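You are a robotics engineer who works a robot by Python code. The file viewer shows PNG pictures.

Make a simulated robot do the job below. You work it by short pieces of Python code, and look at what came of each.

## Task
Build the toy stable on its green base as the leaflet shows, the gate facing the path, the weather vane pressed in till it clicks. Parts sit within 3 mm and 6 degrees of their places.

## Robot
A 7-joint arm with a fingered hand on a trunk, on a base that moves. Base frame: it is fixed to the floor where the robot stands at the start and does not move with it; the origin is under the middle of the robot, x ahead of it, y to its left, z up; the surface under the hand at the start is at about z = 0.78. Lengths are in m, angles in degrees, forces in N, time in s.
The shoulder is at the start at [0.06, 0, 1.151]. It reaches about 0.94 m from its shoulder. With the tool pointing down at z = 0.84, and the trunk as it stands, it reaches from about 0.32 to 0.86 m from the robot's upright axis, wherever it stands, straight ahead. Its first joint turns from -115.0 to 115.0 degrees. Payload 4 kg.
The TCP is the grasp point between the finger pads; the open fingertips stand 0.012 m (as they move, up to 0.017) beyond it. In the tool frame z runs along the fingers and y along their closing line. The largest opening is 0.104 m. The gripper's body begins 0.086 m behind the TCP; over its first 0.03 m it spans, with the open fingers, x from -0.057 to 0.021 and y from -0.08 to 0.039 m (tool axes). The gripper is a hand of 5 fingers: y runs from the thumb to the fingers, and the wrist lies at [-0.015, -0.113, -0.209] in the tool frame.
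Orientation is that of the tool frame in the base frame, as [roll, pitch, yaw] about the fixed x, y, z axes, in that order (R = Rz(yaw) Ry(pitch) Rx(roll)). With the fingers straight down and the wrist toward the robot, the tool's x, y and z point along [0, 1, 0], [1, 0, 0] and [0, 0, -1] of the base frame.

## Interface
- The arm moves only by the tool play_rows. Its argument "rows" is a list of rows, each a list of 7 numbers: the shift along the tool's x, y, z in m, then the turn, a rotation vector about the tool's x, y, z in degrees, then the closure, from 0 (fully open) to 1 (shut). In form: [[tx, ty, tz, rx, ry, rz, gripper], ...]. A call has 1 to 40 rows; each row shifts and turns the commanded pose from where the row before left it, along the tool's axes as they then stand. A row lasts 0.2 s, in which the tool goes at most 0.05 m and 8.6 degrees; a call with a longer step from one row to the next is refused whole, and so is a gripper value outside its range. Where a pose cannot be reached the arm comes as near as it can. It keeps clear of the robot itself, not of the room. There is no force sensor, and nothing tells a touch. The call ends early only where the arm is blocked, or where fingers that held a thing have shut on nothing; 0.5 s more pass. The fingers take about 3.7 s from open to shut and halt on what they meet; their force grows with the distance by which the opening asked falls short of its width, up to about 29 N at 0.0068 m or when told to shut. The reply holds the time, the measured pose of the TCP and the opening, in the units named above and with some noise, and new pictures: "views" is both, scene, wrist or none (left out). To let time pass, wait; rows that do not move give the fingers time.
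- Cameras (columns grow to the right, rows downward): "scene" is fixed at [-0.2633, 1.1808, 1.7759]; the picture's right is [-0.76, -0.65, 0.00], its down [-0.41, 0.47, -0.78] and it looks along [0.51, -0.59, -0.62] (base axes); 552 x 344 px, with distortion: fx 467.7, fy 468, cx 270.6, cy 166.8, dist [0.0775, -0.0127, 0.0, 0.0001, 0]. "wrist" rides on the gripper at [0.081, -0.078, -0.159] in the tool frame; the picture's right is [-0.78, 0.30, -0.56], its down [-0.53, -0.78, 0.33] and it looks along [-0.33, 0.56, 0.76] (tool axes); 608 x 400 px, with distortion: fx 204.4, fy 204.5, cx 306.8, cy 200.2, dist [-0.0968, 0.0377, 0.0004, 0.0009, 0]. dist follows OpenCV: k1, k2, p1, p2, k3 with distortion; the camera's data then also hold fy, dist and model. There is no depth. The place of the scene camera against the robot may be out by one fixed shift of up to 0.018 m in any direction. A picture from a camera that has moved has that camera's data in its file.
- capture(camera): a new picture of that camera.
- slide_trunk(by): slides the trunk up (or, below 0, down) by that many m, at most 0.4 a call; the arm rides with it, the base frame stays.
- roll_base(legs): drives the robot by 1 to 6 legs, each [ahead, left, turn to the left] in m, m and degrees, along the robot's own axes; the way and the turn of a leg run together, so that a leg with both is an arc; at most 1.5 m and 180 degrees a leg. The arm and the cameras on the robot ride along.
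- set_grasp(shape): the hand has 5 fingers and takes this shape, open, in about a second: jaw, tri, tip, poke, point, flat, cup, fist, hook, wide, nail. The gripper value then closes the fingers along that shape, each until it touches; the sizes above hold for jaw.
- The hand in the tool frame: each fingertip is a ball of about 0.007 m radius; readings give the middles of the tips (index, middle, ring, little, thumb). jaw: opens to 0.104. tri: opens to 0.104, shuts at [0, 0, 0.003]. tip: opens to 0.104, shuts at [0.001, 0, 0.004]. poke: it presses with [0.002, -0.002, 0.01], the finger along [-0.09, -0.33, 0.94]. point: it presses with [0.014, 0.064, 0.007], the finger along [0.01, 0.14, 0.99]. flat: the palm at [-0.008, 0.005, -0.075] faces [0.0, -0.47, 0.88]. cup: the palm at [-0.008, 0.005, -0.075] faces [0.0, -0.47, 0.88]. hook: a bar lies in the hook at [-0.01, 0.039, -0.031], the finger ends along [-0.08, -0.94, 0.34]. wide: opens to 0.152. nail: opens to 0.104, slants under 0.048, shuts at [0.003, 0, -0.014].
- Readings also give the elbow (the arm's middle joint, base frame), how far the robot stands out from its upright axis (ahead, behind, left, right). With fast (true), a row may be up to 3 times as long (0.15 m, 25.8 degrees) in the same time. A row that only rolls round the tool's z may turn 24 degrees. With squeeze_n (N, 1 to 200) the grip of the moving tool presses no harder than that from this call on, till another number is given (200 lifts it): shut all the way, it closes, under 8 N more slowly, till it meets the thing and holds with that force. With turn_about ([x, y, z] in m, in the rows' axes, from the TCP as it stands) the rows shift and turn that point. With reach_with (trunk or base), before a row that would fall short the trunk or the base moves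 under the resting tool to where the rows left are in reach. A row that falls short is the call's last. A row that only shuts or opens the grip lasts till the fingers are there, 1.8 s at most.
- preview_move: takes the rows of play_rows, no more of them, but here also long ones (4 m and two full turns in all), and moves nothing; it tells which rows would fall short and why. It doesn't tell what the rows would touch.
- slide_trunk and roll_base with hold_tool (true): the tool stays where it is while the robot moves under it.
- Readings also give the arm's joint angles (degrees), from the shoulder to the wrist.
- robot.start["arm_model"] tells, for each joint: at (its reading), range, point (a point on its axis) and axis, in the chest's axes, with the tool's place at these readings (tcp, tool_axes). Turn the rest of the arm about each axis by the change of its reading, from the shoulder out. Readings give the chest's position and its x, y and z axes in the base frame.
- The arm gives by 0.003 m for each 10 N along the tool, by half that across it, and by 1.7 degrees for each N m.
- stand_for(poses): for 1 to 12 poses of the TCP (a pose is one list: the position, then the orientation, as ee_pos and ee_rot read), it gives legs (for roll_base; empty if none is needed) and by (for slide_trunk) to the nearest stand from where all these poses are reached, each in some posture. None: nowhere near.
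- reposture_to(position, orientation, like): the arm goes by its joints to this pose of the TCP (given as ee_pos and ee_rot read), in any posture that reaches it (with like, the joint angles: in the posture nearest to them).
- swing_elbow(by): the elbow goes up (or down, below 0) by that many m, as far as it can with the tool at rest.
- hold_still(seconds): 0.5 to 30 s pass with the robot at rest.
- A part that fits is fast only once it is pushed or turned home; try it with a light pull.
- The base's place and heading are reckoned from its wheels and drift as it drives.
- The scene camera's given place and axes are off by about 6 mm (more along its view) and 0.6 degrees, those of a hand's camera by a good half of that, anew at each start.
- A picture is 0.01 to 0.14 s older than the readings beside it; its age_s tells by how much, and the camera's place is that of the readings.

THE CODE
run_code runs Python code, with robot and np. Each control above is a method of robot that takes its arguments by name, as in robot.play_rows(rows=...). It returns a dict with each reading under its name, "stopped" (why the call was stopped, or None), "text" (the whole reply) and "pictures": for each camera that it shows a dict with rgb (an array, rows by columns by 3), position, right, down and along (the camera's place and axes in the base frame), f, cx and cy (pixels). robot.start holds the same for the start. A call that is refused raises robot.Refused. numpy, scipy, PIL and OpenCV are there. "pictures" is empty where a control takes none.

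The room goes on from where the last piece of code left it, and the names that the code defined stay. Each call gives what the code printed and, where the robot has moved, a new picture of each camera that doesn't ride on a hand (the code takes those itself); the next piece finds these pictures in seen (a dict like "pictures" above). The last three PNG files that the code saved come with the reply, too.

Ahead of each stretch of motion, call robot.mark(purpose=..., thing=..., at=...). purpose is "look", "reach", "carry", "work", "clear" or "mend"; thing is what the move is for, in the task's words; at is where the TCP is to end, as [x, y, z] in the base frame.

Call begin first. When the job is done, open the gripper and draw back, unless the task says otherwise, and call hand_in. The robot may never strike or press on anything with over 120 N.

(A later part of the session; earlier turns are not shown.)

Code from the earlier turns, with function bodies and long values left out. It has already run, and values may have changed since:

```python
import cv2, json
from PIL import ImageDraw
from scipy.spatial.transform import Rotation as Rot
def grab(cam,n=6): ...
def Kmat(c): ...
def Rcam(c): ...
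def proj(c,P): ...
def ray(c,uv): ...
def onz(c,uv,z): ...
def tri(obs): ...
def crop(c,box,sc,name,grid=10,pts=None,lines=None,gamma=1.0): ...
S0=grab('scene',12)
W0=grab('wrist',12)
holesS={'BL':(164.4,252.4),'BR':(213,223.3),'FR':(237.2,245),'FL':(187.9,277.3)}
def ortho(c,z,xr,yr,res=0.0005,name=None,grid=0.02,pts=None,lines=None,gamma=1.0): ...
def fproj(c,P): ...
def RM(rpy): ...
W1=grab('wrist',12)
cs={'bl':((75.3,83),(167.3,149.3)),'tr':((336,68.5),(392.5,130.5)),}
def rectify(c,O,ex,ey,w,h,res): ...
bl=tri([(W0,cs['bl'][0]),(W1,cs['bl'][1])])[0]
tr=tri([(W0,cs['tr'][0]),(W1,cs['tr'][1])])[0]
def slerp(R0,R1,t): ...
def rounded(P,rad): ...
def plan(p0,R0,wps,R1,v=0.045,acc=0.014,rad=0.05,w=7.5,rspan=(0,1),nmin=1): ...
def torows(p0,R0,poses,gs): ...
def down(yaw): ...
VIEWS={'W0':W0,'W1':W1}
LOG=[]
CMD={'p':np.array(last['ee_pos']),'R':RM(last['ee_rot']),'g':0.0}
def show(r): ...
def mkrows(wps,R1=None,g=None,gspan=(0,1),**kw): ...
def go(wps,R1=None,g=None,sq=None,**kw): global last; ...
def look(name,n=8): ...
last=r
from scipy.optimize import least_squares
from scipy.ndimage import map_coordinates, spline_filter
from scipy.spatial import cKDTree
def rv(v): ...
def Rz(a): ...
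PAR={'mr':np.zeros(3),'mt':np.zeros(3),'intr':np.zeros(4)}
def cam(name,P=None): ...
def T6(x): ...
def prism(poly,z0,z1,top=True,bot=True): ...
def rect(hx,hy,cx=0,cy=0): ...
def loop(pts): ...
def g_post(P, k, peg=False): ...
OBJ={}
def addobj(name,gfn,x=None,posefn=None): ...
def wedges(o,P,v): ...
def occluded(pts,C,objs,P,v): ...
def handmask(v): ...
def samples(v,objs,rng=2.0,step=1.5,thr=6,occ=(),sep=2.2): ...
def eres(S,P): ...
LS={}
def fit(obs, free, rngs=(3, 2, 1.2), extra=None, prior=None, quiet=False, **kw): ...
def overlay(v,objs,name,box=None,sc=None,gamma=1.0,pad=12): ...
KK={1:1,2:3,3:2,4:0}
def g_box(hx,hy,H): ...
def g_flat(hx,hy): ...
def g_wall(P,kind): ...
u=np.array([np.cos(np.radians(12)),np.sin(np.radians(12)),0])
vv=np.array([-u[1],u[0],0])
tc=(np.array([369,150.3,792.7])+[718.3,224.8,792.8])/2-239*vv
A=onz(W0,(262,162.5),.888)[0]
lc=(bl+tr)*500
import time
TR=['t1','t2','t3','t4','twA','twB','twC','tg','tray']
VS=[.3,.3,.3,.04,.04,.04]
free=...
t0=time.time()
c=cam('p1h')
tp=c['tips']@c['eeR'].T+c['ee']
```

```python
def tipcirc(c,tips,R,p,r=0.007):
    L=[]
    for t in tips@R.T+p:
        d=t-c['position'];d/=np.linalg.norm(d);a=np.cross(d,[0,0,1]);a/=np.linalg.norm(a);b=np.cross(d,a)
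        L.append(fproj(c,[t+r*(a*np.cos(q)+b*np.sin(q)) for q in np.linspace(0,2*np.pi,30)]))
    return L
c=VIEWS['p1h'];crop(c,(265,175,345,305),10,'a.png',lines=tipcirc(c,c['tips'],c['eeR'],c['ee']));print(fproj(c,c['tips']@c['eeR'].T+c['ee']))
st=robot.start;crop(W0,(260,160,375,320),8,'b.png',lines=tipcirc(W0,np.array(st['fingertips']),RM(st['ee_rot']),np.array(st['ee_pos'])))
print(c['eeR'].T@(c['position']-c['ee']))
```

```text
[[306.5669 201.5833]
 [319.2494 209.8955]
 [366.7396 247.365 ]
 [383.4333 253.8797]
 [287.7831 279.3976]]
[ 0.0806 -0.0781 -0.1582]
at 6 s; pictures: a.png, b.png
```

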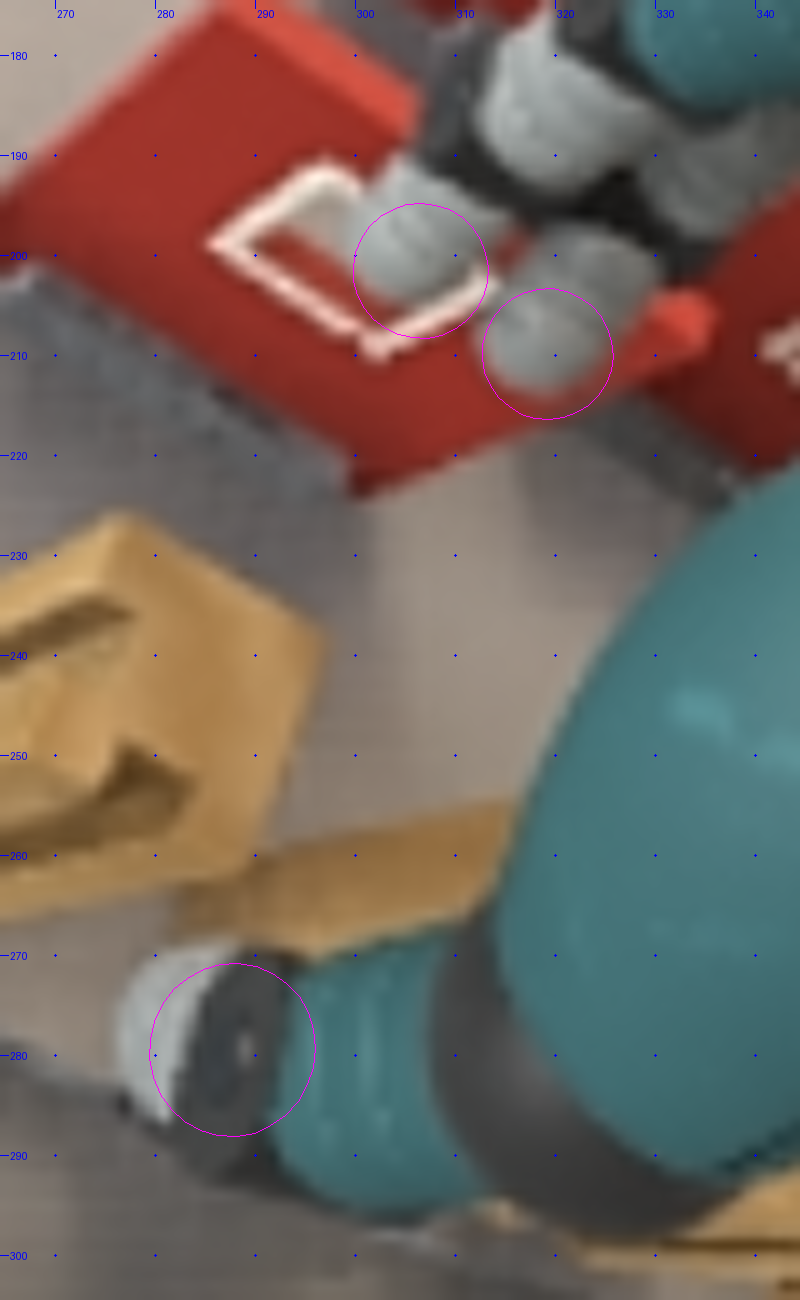

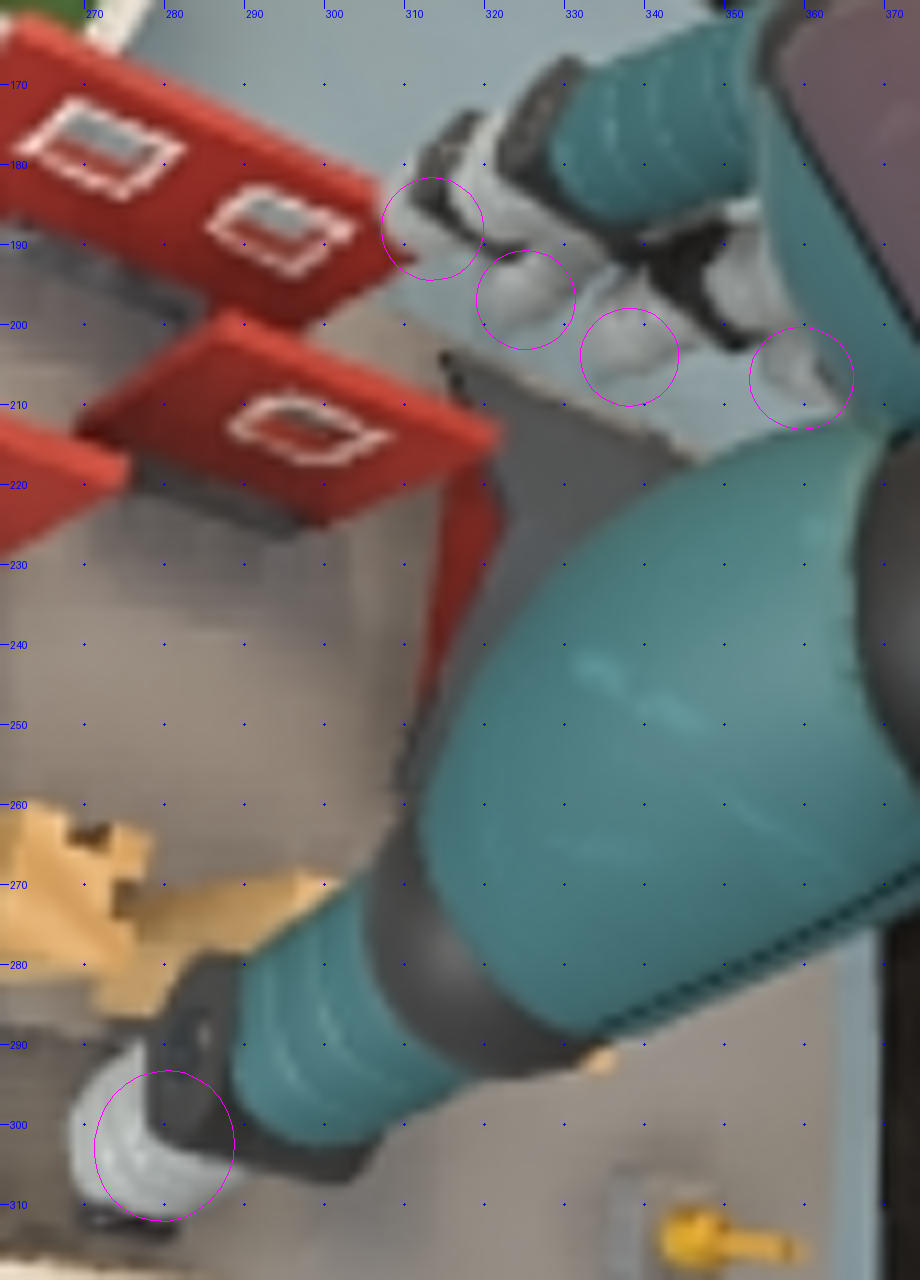

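```python
W0['ee']=np.array(st['ee_pos']);W0['eeR']=RM(st['ee_rot']);W1['ee']=np.array([0.5301,0.29655,1.08605]);W1['eeR']=RM([-179.9,-0.1,90.15])
def mount():
    global MT,MR
    cs=[c for k,c in VIEWS.items() if 'eeR' in c]
    MT=np.mean([c['eeR'].T@(c['position']-c['ee']) for c in cs],0);MR=Rot.from_matrix([Rcam(c)@c['eeR'] for c in cs]).mean().as_matrix()
mount()
def tool(v):
    c=VIEWS[v];R=Rcam(c).T@MR;return R,c['position']-R@MT
TIPOBS=[('p1h',[0.0089,0.0388,0.0036],(305.4,199)),('p1h',[-0.0086,0.0395,0.004],(318.6,207.8)),('p1h',[0.0002,-0.04,0.0026],(284.7,278)),('W0',[-0.0006,-0.0594,0.0022],(277.4,301.3))]
def tipres(P):
    out=[]
    for v,t,uv in TIPOBS:
        P2={k:P[k] for k in('mr','mt','intr')};R,p=tool(v);out.append((fproj(cam(v,P2),R@np.array(t)+p)[0]-uv)/1.0)
    return np.concatenate(out)
PAR['side'][2]=97;PAR['gate'][2]=52;free['side']=[1,5,0];free['gate']=[1,5,0];free['back']=[1,5,0]
fit({v:(['t1','t2','t3','t4','tg','tray'],['twA','twB','twC']) for v in('W0','W1','p1h')},{k:s for k,s in free.items() if k not in('twA','twB','twC','side','back')},rngs=(1.5,1.2,1.0),extra=tipres)
def sync(v):
    R,p=tool(v);CMD.update(p=p,R=R)
def intool(o,v):
    R,p=tool(v);Ro,t=OBJ[o][1](PAR,v);return (R.T@(t-p)*1000).round(2),np.degrees(Rot.from_matrix(down(90)@R.T@Ro).as_rotvec()).round(2)
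print(intool('t1','p1h'))
sync('p1h')
x=PAR['t1']/1000
go([[x[0],x[1],0.935],[x[0],x[1],0.890]],down(101.8),v=0.03,rad=0.015)
c=look('p1g');print(intool('t1','p1g'));overlay('p1g',['t1'],'a.png',pad=35)
```

```text
W0 n409 mad0.20 | W1 n437 mad0.20 | p1h n621 mad0.19
  mr [ 0.2  -0.19 -0.02] sd [0.11 0.15 0.15]
  mt [0.89 1.44 2.92] sd [0.63 0.7  1.36]
  v_W0 [ 0.14  0.26  0.1  -0.01 -0.01 -0.12] sd [0.55 0.48 0.28 0.04 0.04 0.07]
  v_W1 [-0.14 -0.12  0.09 -0.02  0.02 -0.02] sd [0.29 0.28 0.29 0.04 0.04 0.04]
  v_p1h [ 0.17  0.18 -0.2   0.03 -0.01  0.02] sd [0.28 0.28 0.28 0.04 0.04 0.04]
  postdim [ 29.68   9.07   6.05 100.2 ] sd [0.16 0.31 0.29 1.68]
  traydim [358.12 482.36] sd [1.03 1.75]
  gate [  8.45 140.29  52.  ] sd [0.13 1.22]
  tray [592.41 -52.28 791.34   0.     0.    11.68] sd [1.03 1.36 1.4  0.19]
  t1 [495.47 123.63 908.89  -0.05   0.1   12.26] sd [0.73 0.72 1.3  0.13 0.13 0.49]
  t2 [508.74  57.23 908.91  -0.06   0.05  11.62] sd [0.82 0.87 1.51 0.14 0.14 0.92]
  t3 [523.38  -8.92 908.93  -0.01  -0.    11.58] sd [1.01 1.42 1.64 0.15 0.15 1.08]
  t4 [537.97 -79.26 907.3   -0.    -0.03  11.74] sd [1.18 1.61 1.62 0.15 0.14 0.68]
  tg [435.    19.91 845.17  -0.04   0.05  11.64] sd [0.84 1.15 1.62 0.15 0.14 0.2 ]
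(array([-3.8 ,  2.92, 46.42]), array([0.16, 0.19, 0.42]))
t 7.7 pos [0.4962, 0.1242, 0.8893] rot [-179.9, 0.1, 101.9] w 0.0658 stop None err mm [ 0.7  0.6 -0.7] rot err [-0.12  0.08  0.1 ]
  q [6.6, 37.0, -13.6, 126.2, 124.8, 29.8, -147.8] elbow [0.2906, 0.1612, 1.4306] chest [0.0327, 0.1875, 1.1536]
(array([ -1.32,   0.56, -19.85]), array([-0.02,  0.12,  0.31]))
at 8 s; pictures: scene, a.png
```

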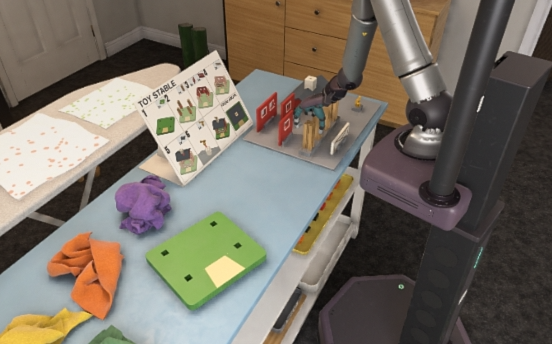

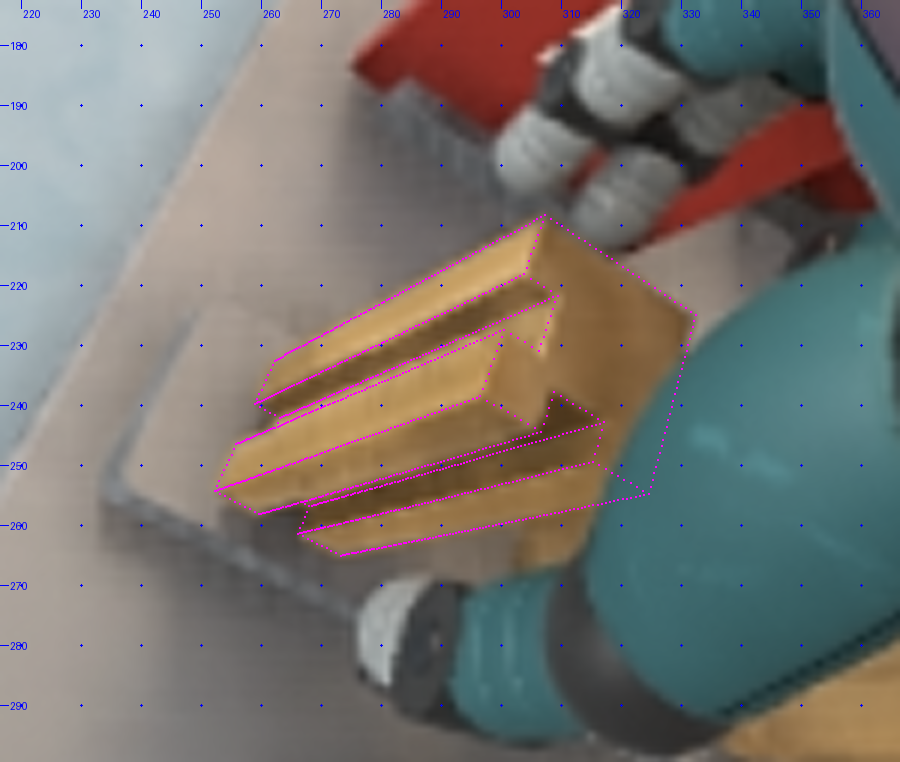

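```python
print(tool('p1g')[1],VIEWS['p1g']['position'],VIEWS['p1g']['along'])
old=VIEWS['p1g']
ps=[robot.capture(camera='wrist') for _ in range(4)]
print(np.array([np.r_[p['pictures']['wrist']['position'],p['pictures']['wrist']['along']] for p in ps]),[p['taken'] for p in ps])
c=look('p1g2');print(tool('p1g2')[1])
a=old['rgb'].mean(2)[:200,:300];b=c['rgb'].mean(2)[:200,:300];print(cv2.phaseCorrelate(a,b))
free['v_p1g2']=VS
fr={k:s for k,s in free.items() if k not in('twA','twB','twC','side','back')}
for k in('v_W1','v_p1h','v_p1g2'):fr[k]=[.5,.5,.5,.08,.08,.08]
fit({v:(['t1','t2','t3','t4','tg','tray'],['twA','twB','twC']) for v in('W0','W1','p1h','p1g2')},fr,rngs=(1.5,1.2,1.0),extra=tipres)
print(intool('t1','p1g2'))
print(robot.preview_move(rows=[[0,0,0,0,0,0,0.38]]))
```

```text
[0.4947 0.1248 0.889 ] [0.4015 0.1869 1.0478] [ 0.6132 -0.2111 -0.7613]
[[ 0.4015  0.1869  1.0478  0.6132 -0.2111 -0.7613]
 [ 0.4015  0.1869  1.0478  0.6132 -0.2111 -0.7613]
 [ 0.4015  0.1869  1.0478  0.6132 -0.2111 -0.7613]
 [ 0.4015  0.1869  1.0478  0.6132 -0.2111 -0.7613]] ['', '', '', '']
[0.4947 0.1248 0.889 ]
((-0.000330061181983865, 0.00046692470372988737), 0.9997610666843821)
W0 n408 mad0.21 | W1 n435 mad0.20 | p1h n617 mad0.19 | p1g2 n617 mad0.18
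  mr [ 0.19 -0.17  0.07] sd [0.13 0.15 0.17]
  mt [0.96 1.45 2.49] sd [0.62 0.72 1.34]
  v_W0 [ 0.24  0.32  0.1  -0.01 -0.01 -0.12] sd [0.6  0.55 0.28 0.04 0.04 0.08]
  v_W1 [-0.15 -0.13  0.01 -0.01  0.04 -0.03] sd [0.46 0.44 0.45 0.06 0.07 0.06]
  v_p1h [ 0.1   0.08 -0.24  0.06 -0.01  0.03] sd [0.37 0.36 0.36 0.06 0.06 0.05]
  postdim [ 29.71   8.88   6.16 100.41] sd [0.13 0.21 0.2  1.06]
  traydim [357.98 481.9 ] sd [1.04 1.76]
  gate [  8.32 140.13  52.  ] sd [0.09 1.04]
  tray [592.13 -51.76 792.05   0.     0.    11.81] sd [1.06 1.35 1.41 0.21]
  t1 [495.32 123.57 908.89  -0.02   0.13  12.56] sd [0.73 0.72 1.26 0.11 0.13 0.34]
  t2 [508.58  57.21 909.02  -0.09   0.07  11.53] sd [0.83 0.85 1.33 0.14 0.14 0.88]
  t3 [523.42 -10.04 908.23  -0.04   0.03  12.17] sd [1.05 1.32 1.59 0.15 0.14 0.77]
  t4 [538.17 -79.62 907.26  -0.    -0.04  11.81] sd [1.25 1.67 1.63 0.15 0.13 0.51]
  tg [434.78  20.15 845.48  -0.09   0.06  11.79] sd [0.86 1.14 1.55 0.14 0.13 0.22]
  v_p1g2 [ 0.04  0.04 -0.06 -0.03 -0.    0.  ] sd [0.38 0.37 0.39 0.06 0.06 0.05]
(array([ -1.34,   0.4 , -19.85]), array([0.02, 0.14, 0.61]))
{'stopped': None, 'text': 'every row is in reach\nfingertips at the last pose, as now bent (base frame): [[0.532, 0.141, 0.885], [0.536, 0.124, 0.885], [0.495, 0.098, 0.944], [0.496, 0.087, 0.951], [0.457, 0.116, 0.886]]', 'every row is in reach': '', 'fingertips at the last pose, as now bent (base frame)': [[0.532, 0.141, 0.885], [0.536, 0.124, 0.885], [0.495, 0.098, 0.944], [0.496, 0.087, 0.951], [0.457, 0.116, 0.886]], 'pictures': {}}
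at 8 s; pictures: scene
```

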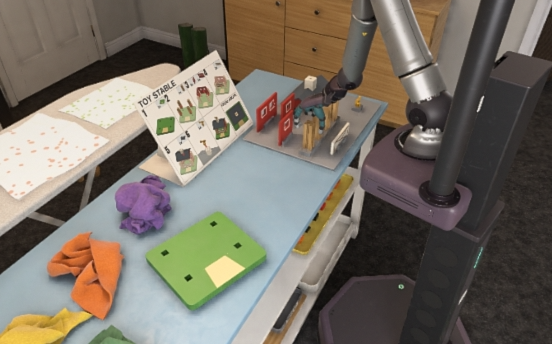

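```python
VIEWS.pop('p1g');
def grip(sq,d=(0,0,0),g=1.0,n=1):
    global last
    d=np.array(d,float);rows=([[*map(float,d),0,0,0,g]] if np.abs(d).max()>0 else [])+[[0,0,0,0,0,0,g]]*n
    r=robot.play_rows(rows=rows,squeeze_n=sq);CMD['p']=CMD['p']+CMD['R']@d;CMD['g']=g;last=r;LOG.append((dict(CMD),r));show(r);print('  tips',np.array(r['fingertips'])[[0,1,4]].tolist());return r
r=grip(14,(-0.001,0.0005,0));print(r['text'])
c=look('p1c');print(intool('t1','p1c'));overlay('p1c',['t1'],'a.png',pad=25)
```

```text
t 8.7 pos [0.4984, 0.1235, 0.889] rot [-179.9, 0.1, 101.9] w 0.043 stop None err mm [ 2.2  0.8 -1. ] rot err [-0.12  0.08  0.1 ]
  q [6.8, 37.1, -13.6, 125.9, 124.6, 29.7, -147.6] elbow [0.2865, 0.162, 1.4294] chest [0.0328, 0.1875, 1.1536]
  tips [[0.0083, 0.027, 0.004], [-0.009, 0.0262, 0.0038], [0.0, -0.0312, 0.0028]]
time: 8.7
ee_pos: [0.4984, 0.1235, 0.889]
ee_rot: [-179.9, 0.1, 101.9]
width: 0.043
shape: tri
fingertips: [[0.0083, 0.027, 0.004], [-0.009, 0.0262, 0.0038], [-0.0255, -0.007, -0.0549], [-0.0364, -0.0084, -0.0621], [0.0, -0.0312, 0.0028]]
joint angles: [6.8, 37.1, -13.6, 125.9, 124.6, 29.7, -147.6]
elbow: [0.2865, 0.162, 1.4294]
joints allow a turn about the tool's z of: [360.0, -200.0]
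trunk travel left (down, up): [-0.731, 0.259]
robot x, y, heading: [0.0219, 0.1847, -0.1]
stands out: [0.542, 0.276, 0.276, 0.276]
chest position: [0.0328, 0.1875, 1.1536]
chest axes: [[0.9999, 0.0016, -0.0107], [-0.0017, 1.0, -0.0019], [0.0107, 0.0019, 0.9999]]
(array([ -1.64,  -0.46, -19.41]), array([0.13, 0.06, 0.68]))
at 9 s; pictures: scene, a.png
```

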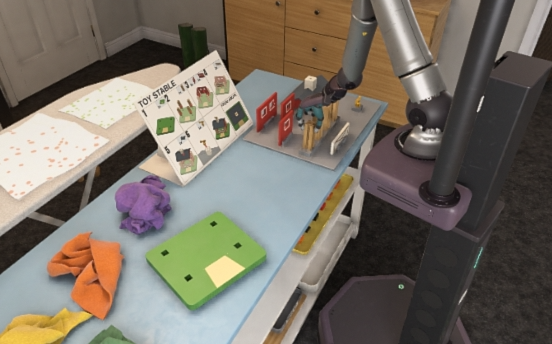

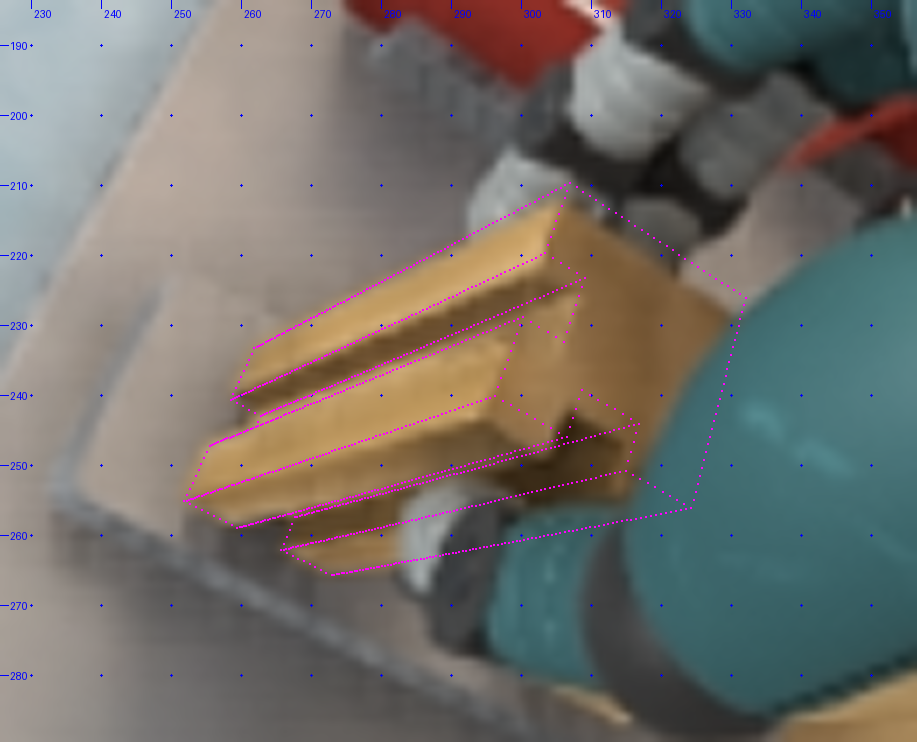

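```python
c=look('p1c')
D0=down(90)   # tool axes in a 'hand-level' frame: x along tool y, y along tool x, z up
def handpose(name):
    def f(P,v):
        c=cam(v,P);c0=cam(v,{k:P[k] for k in('mr','mt','intr')}) if not v.startswith('S') else None
        if v.startswith('S'):R,p=tool(VIEWS[v]['with'])
        else:
            R,p=tool(v);dR=Rcam(c).T@Rcam(c0);p=c['position']+dR@(p-c0['position']);R=dR@R
        Ro,t=T6(P[name]);return R@D0.T@Ro,p+R@D0.T@t
    return f
def to6(R,t):
    z=R[:,2];ax=np.cross([0,0,1],z);s=np.linalg.norm(ax);tl=np.degrees(np.arctan2(s,z[2]))*ax/max(s,1e-12);Q=rv(tl).T@R
    return np.r_[t*1000,tl[:2],np.degrees(np.arctan2(Q[1,0],Q[0,0]))]
def attach(name,src,v,gfn=None):
    R,p=tool(v);Ro,t=OBJ[src][1](PAR,v);addobj(name,gfn or OBJ[src][0],to6(D0@R.T@Ro,D0@R.T@(t-p)),handpose(name))
def world(o,v): return to6(*OBJ[o][1](PAR,v))
attach('h1','t1','p1c');PAR['h1'][0]-=2.5;PAR['h1'][4]-=1.4
fit({'p1c':(['h1'],())},{'h1':[3,3,.3,2,2,3]},rngs=(2,1.5,1));print(world('h1','p1c'),tool('p1c')[1])
overlay('p1c',['h1'],'a.png',pad=25)
```

```text
p1c n152 mad0.19
  h1 [-3.55 -1.01 19.42  0.21 -1.64  0.75] sd [0.22 0.22 0.29 0.25 0.21 0.41]
[492.1669 123.5493 908.9147   0.4141  -1.5183  12.6327] [0.4954 0.1252 0.8895]
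at 9 s; pictures: a.png
```

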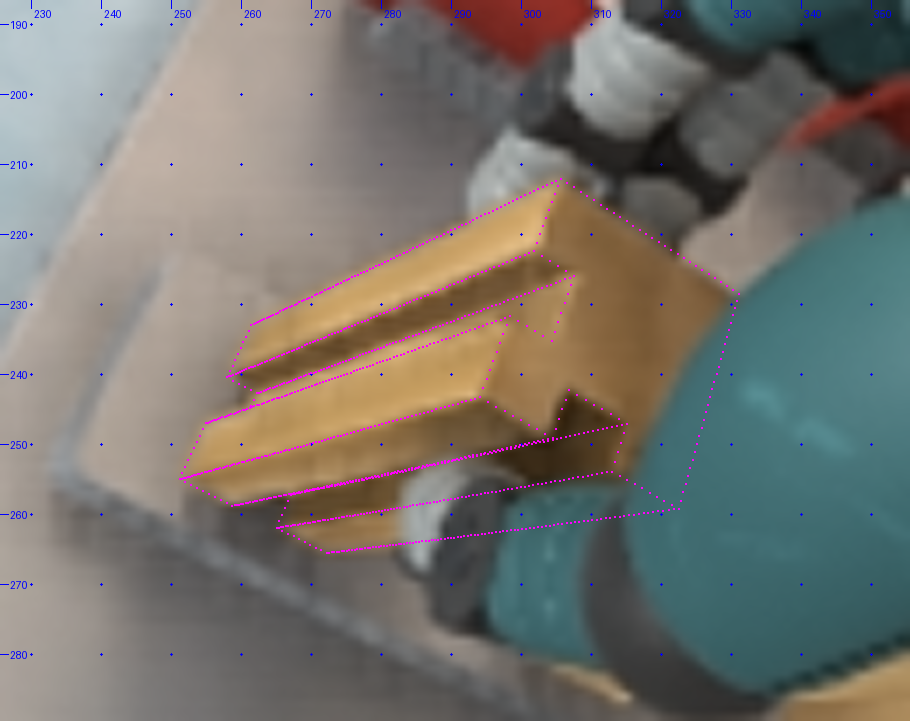

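```python
VIEWS['S0']=S0
PAR['basedim']=np.array([110,160,16,  215,255,-22, 20.])  # hole pitch a,b, hole size, plate size a,b, plate offset a, thickness
def g_base(P):
    a,b,h,A,B,oa,T=P['basedim'];E=[]
    for sx in(1,-1):
        for sy in(1,-1):E+=loop([(*p,0) for p in rect(h/2,h/2,sx*a/2,sy*b/2)])
    r=17
    for s in(1,-1):
        E.append([(oa+s*A/2,-B/2+r,0),(oa+s*A/2,B/2-r,0)]);E.append([(oa-A/2+r,s*B/2,0),(oa+A/2-r,s*B/2,0)])
    return np.array(E,float)*1e-3,np.zeros((0,2,3))
def P3(o,loc,P=None):
    R,t=T6((P or PAR)[o]);return R@np.array(loc,float)*1e-3+t
td=PAR['traydim']/2
cor=[(P3('tray',(-td[0],td[1],0)),(333.3,169.3)),(P3('tray',(td[0],td[1],0)),(242.3,138.5)),(P3('tray',(-td[0],-td[1],0)),(381,103.5)),(P3('t1',(0,0,0)),(308.7,121.7)),(P3('t2',(0,0,0)),(317.5,112.7)),(P3('tg',(0,71,0)),(331.7,142)),(P3('tg',(0,-71,0)),(347.7,122.3)),
 (tri([(cam('W0'),cs['tr'][0]),(cam('W1'),cs['tr'][1])])[0],(215.7,49.3))]
def f(x):
    c=cam('S0',{'v_S':x});return np.r_[np.concatenate([(fproj(c,p)[0]-uv)/0.5 for p,uv in cor]),x[:3]/15,x[3:]/0.7]
s=least_squares(f,np.zeros(6));PAR['v_S']=s.x;print(s.x,s.fun.round(1))
print(tri([(cam('S0'),holesS['BR']),(cam('W1'),(12.5,205.5))]))
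for z in(0.805,0.81):
    H={k:onz(cam('S0'),v,z)[0] for k,v in holesS.items()};print(H,onz(cam('W1'),(12.5,205.5),z))
cc=np.mean(list(H.values()),0);d=H['BL']+H['FL']-H['BR']-H['FR']
addobj('base',g_base,[*cc*1000,0,0,np.degrees(np.arctan2(d[1],d[0]))-90])
ortho(cam('S0'),0.81,(0.28,0.56),(0.52,0.86),0.0003,'a.png',0.02,lines=wedges('base',PAR,'S0'))
overlay('W1',['base'],'b.png',box=(0,150,110,280))
```

```text
[-5.7502 19.7998 -8.2496 -0.0435  0.343   0.2286] [-0.2 -0.8 -1.  -0.7  0.6 -0.3  0.5  1.3  0.4  0.5 -0.   0.2 -0.1 -0.6 -0.2  0.4 -0.4  1.3 -0.5 -0.1  0.5  0.3]
(array([0.4743, 0.5937, 0.8056]), [array([-0.4, -0.1]), array([-0.1,  0.9])])
{'BL': array([0.492, 0.752, 0.805]), 'BR': array([0.4735, 0.5929, 0.805 ]), 'FR': array([0.3642, 0.606 , 0.805 ]), 'FL': array([0.3825, 0.7651, 0.805 ])} [[0.4754 0.5948 0.805 ]]
{'BL': array([0.488 , 0.7543, 0.81  ]), 'BR': array([0.4696, 0.596 , 0.81  ]), 'FR': array([0.3609, 0.6091, 0.81  ]), 'FL': array([0.3791, 0.7673, 0.81  ])} [[0.4752 0.5923 0.81  ]]
at 9 s; pictures: a.png, b.png
```

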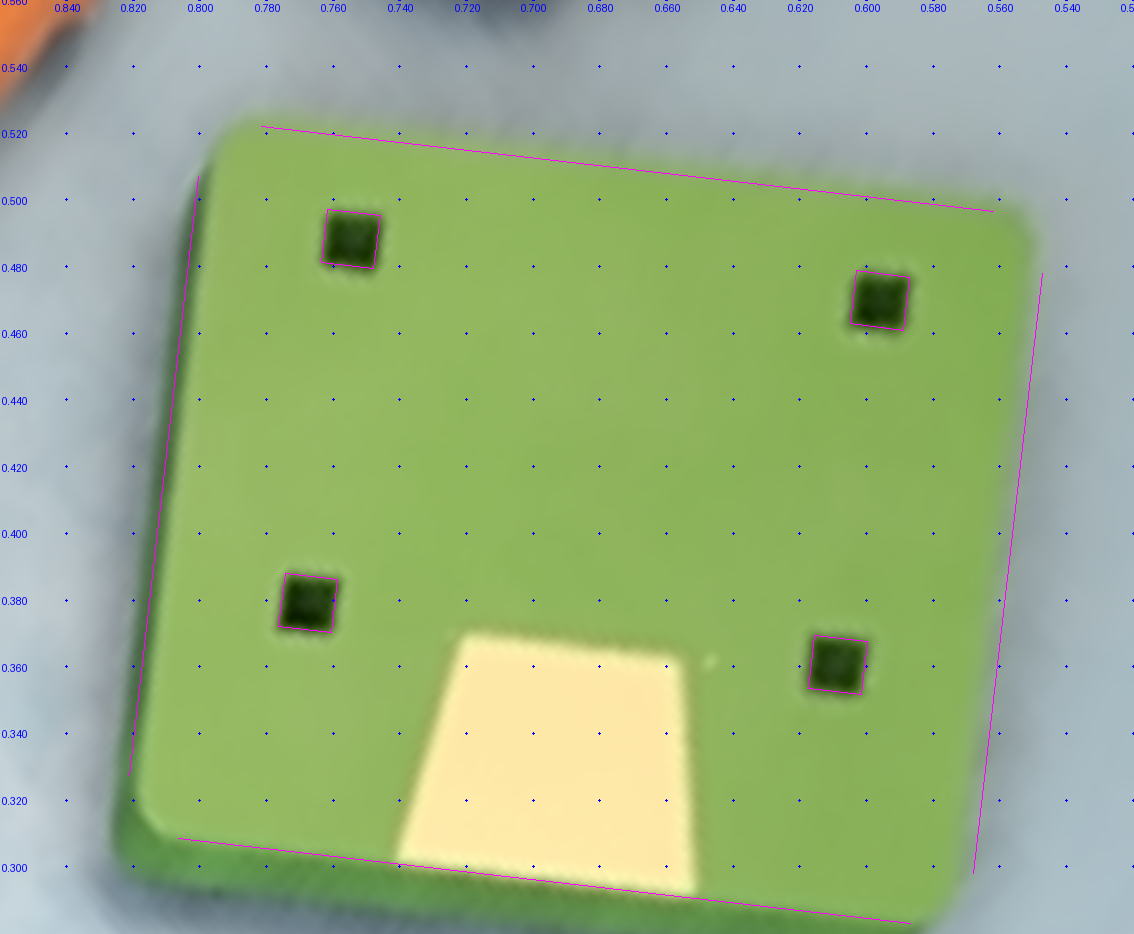

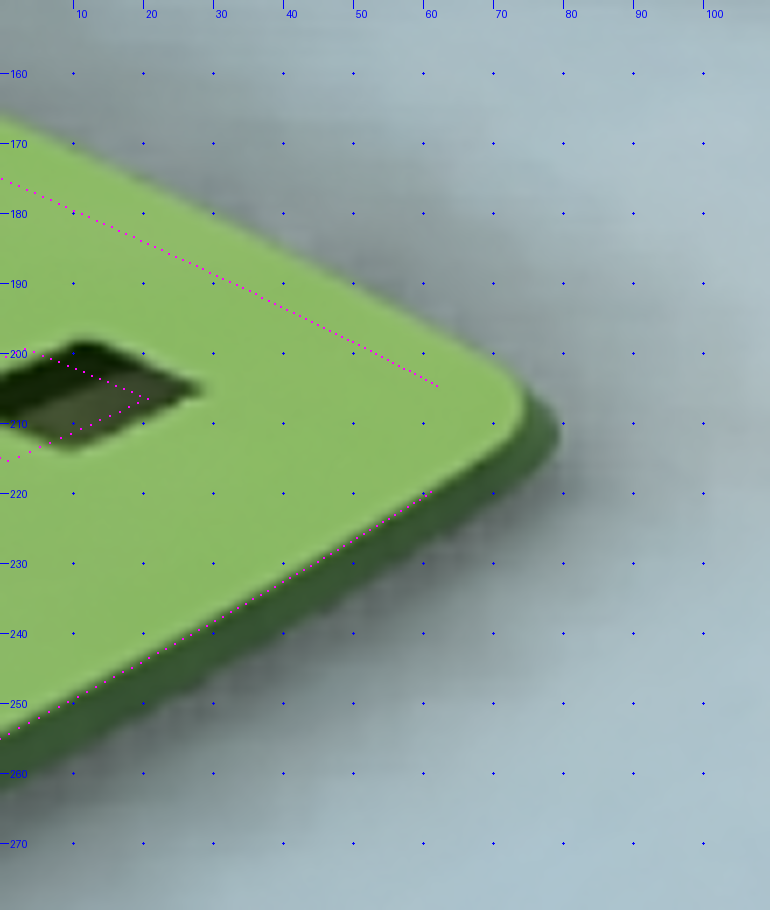

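```python
def plan(p0,R0,wps,R1,v=0.045,acc=0.014,rad=0.05,w=7.5,rspan=(0,1),nmin=1,slow0=(0,1),slow1=(0,1),rkeep=None):
    C=rounded([p0]+list(wps),rad);s=np.r_[0,np.cumsum(np.linalg.norm(np.diff(C,axis=0),axis=1))];L=max(s[-1],1e-6)
    if rkeep is not None:rspan=(rkeep[0]/L,1-rkeep[1]/L)
    ang=np.degrees(Rot.from_matrix(R1@R0.T).magnitude())
    sm=lambda q:(lambda x:0.5*x+0.5*x*x*(3-2*x))(np.clip((q-rspan[0])/(rspan[1]-rspan[0]),0,1))
    S=np.linspace(0,L,601);ds=S[1];V=np.full(601,v);V[S<slow0[0]]=min(v,slow0[1]);V[S>L-slow1[0]]=min(v,slow1[1])
    V=np.minimum(V,w/np.maximum(np.gradient(sm(S/L)*ang,ds),1e-9));V[0]=V[-1]=0
    for i in range(1,601):V[i]=min(V[i],np.sqrt(V[i-1]**2+2*acc*ds))
    for i in range(599,-1,-1):V[i]=min(V[i],np.sqrt(V[i+1]**2+2*acc*ds))
    T=np.r_[0,np.cumsum(2*ds/(V[1:]+V[:-1]))];n=max(nmin,int(np.ceil(T[-1])))
    fs=np.interp(np.linspace(0,T[-1],n+1),T,S)[1:]
    return [(np.array([np.interp(f,s,C[:,j]) for j in range(3)]),slerp(R0,R1,sm(f/L))) for f in fs]
def pv(*a,**k):
    rows,_,_=mkrows(*a,**k);t=robot.preview_move(rows=rows)['text'];print(len(rows),'rows:',t.split('fingertips')[0]);return t.startswith('every row is in reach')
sync('p1c');p=CMD['p']
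robot.mark(purpose='carry',thing='post to the back right hole of the green base',at=[0.476,0.594,0.887])
a=([p+[0,0,0.065],[0.476,0.53,0.95]],down(83.4));k=dict(rad=0.035,slow0=(0.02,0.012),rkeep=(0.04,0.0))
if pv(*a,**k):
    r=go(*a,**k);print(r['fingertips'])
    c=look('c1a');crop(c,(0,0,608,400),3,'a.png',grid=0)
    def slook(name,w,n=4):
        c=grab('scene',n);c.pop('raw');c['with']=w;VIEWS[name]=c;return c
    slook('Sc1a','c1a');overlay('Sc1a',['h1'],'b.png',pad=20);overlay('c1a',['h1'],'c.png',pad=20)
```

```text
15 rows: every row is in reach

t 13.4 pos [0.4765, 0.5288, 0.9505] rot [179.8, -0.5, 83.8] w 0.0209 stop None err mm [ 0.5 -1.2  0.5] rot err [ 0.47 -0.25  0.4 ]
  q [-71.9, 39.2, -26.9, 104.1, 140.9, -24.2, -86.0] elbow [0.1498, 0.3963, 1.4225] chest [0.0316, 0.1884, 1.1521]
[[0.0089, 0.0162, 0.0038], [-0.0092, 0.0163, 0.0042], [-0.0243, -0.0038, -0.0647], [-0.0369, -0.0052, -0.0707], [0.0012, -0.0223, 0.0028]]
at 13 s; pictures: scene, a.png, b.png, c.png
```

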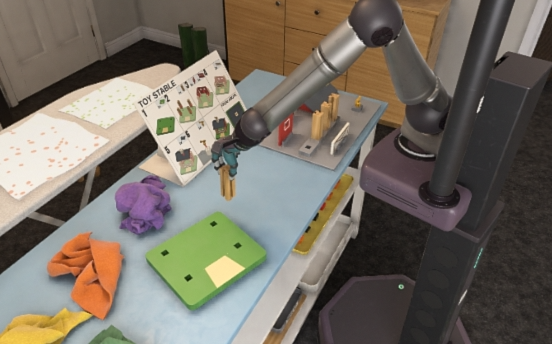

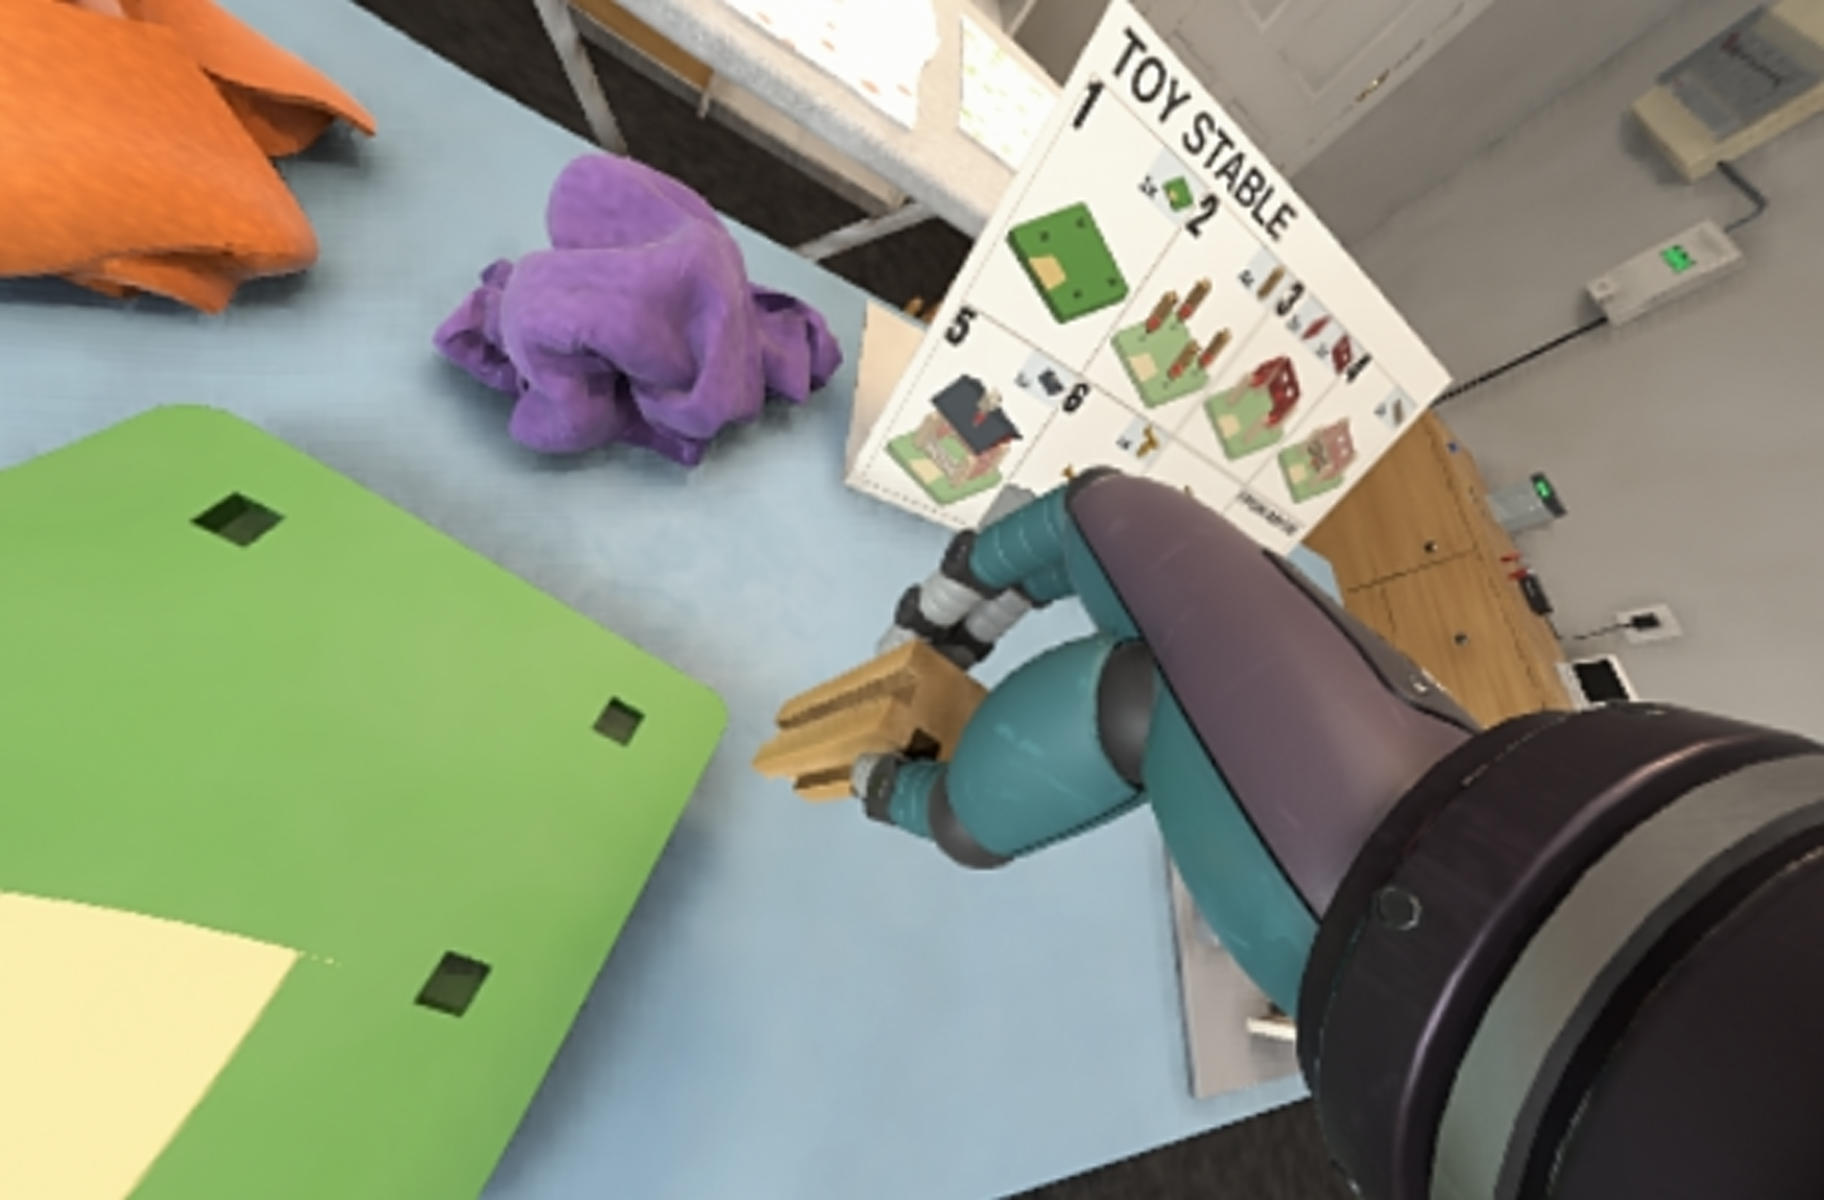

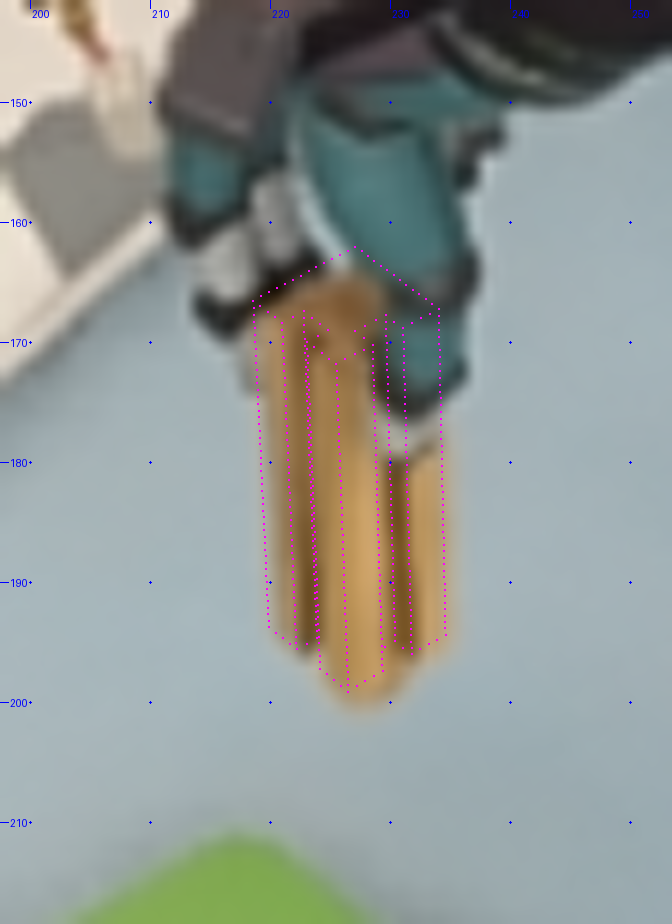

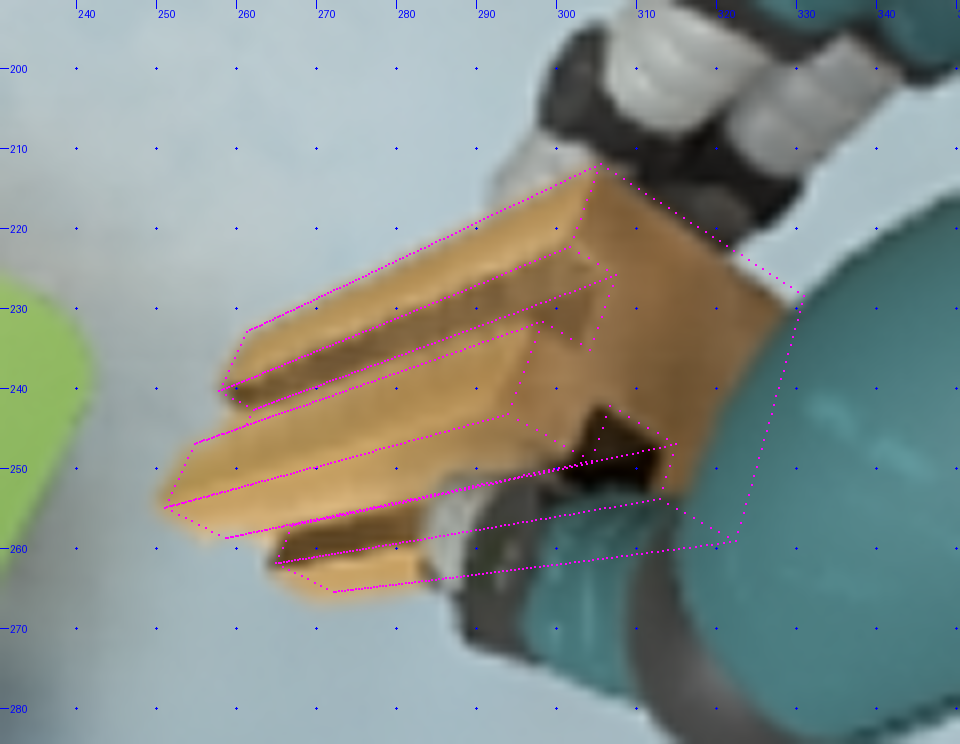

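```python
print(onz(cam('c1a'),[(79.5,173),(206,240),(150.7,327.5)],0.806))
PAR['base'][:3]=[428.3,679.3,806];PAR['basedim'][:]=[110,160,16,217,250,-21,20]
TP=['t1','t2','t3','t4','tg'];OC=['twA','twB','twC']
fit({'c1a':(['base'],['h1'])},{'base':[5,5,0,0,0,2],'basedim':[0,0,1,3,3,3,0]},rngs=(4,3,2))
fit({'S0':(['base','tray']+TP,OC)},{'v_S':[15,15,15,.7,.7,.7]},rngs=(1.5,1.2))
fit({'c1a':(['h1'],())},{'h1':[3,3,2,2,2,3]},rngs=(2,1.5,1))
obs={'W0':(TP+['tray'],OC),'W1':(TP+['tray','base'],OC),'p1h':(TP+['tray'],OC),'p1g2':(TP+['tray'],OC),'c1a':(['base','h1','tg'],()),'S0':(['base']+TP,OC),'Sc1a':(['h1'],())}
VS=[.5,.5,.5,.08,.08,.08]
fr.update({'v_c1a':VS,'v_S':[15,15,15,.7,.7,.7],'base':[5,5,5,0,0,2],'basedim':[1,1,1,3,3,3,0],'h1':[3,3,2,2,2,3]})
m=np.zeros((344,552),np.uint8);m[160:181,228:240]=1;m[160:176,210:221]=1;m[150:167,210:240]=1;VIEWS['Sc1a']['mask']=m
fit(obs,fr,rngs=(2.5,1.5,1.2,1.0),extra=tipres)
overlay('c1a',['h1','base'],'a.png',box=(185,200,335,290),sc=10);overlay('Sc1a',['h1','base'],'b.png',box=(195,155,255,255))
```

```text
[[0.4933 0.7534 0.806 ]
 [0.4743 0.5938 0.806 ]
 [0.3637 0.6075 0.806 ]]
c1a n311 mad0.17
  base [428.87 680.19 806.     0.     0.    -6.89] sd [0.12 0.06 0.05]
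  basedim [110.   160.    17.01 218.14 250.82 -18.75  20.  ] sd [0.16 2.68 0.16 1.35]
S0 n488 mad0.12
  v_S [ 5.81 27.1  -8.29 -0.27  0.62 -0.07] sd [1.95 1.39 3.   0.08 0.11 0.05]
c1a n118 mad0.19
  h1 [-4.33 -0.28 19.15  0.28 -1.13 -2.17] sd [0.59 0.52 1.11 0.27 0.28 0.69]
W0 n405 mad0.20 | W1 n534 mad0.20 | p1h n618 mad0.19 | p1g2 n619 mad0.18 | c1a n444 mad0.11 | S0 n304 mad0.10 | Sc1a n11 mad0.09
  mr [ 0.11 -0.08  0.11] sd [0.09 0.11 0.1 ]
  mt [1.21 1.7  2.47] sd [0.56 0.64 1.17]
  v_W0 [ 0.31  0.14  0.1  -0.01 -0.   -0.12] sd [0.58 0.53 0.28 0.04 0.04 0.08]
  v_W1 [-0.23 -0.16  0.02 -0.02  0.05 -0.05] sd [0.4  0.42 0.39 0.06 0.06 0.05]
  v_p1h [ 0.09  0.06 -0.23  0.06 -0.01  0.04] sd [0.37 0.35 0.35 0.06 0.06 0.05]
  postdim [ 29.71   8.98   6.19 100.57] sd [0.12 0.19 0.19 0.98]
  traydim [358.14 481.22] sd [0.95 1.63]
  gate [  8.36 140.51  52.  ] sd [0.08 0.91]
  tray [592.44 -51.05 791.91   0.     0.    11.92] sd [0.95 1.19 1.29 0.12]
  t1 [495.42 123.58 908.62   0.03   0.16  12.71] sd [0.68 0.67 1.11 0.11 0.12 0.3 ]
  t2 [508.81  57.22 908.68  -0.11   0.09  11.61] sd [0.77 0.81 1.21 0.14 0.14 0.85]
  t3 [523.88 -10.28 907.7   -0.07   0.05  12.57] sd [0.95 1.3  1.5  0.15 0.14 0.76]
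  t4 [538.44 -79.29 907.09  -0.    -0.06  11.89] sd [1.06 1.57 1.5  0.15 0.13 0.48]
  tg [435.05  19.62 844.51  -0.15   0.07  11.9 ] sd [0.78 1.01 1.33 0.14 0.13 0.13]
  v_p1g2 [ 0.04  0.09 -0.12 -0.03  0.    0.  ] sd [0.38 0.36 0.37 0.06 0.06 0.05]
  v_c1a [-0.03 -0.11  0.04 -0.   -0.02  0.01] sd [0.45 0.43 0.46 0.07 0.07 0.06]
  v_S [-5.36 16.37 -7.78  0.14  0.19  0.2 ] sd [5.3  2.88 5.19 0.16 0.24 0.13]
  base [428.38 679.85 808.23   0.     0.    -6.79] sd [0.94 0.93 1.38 0.11]
  basedim [110.31 159.72  16.93 219.67 249.29 -19.96  20.  ] sd [0.36 0.46 0.13 0.94 0.66 0.39]
  h1 [-4.42 -0.33 19.24  0.42 -1.19 -2.74] sd [0.77 0.76 1.34 0.33 0.34 0.66]
at 13 s; pictures: a.png, b.png
```

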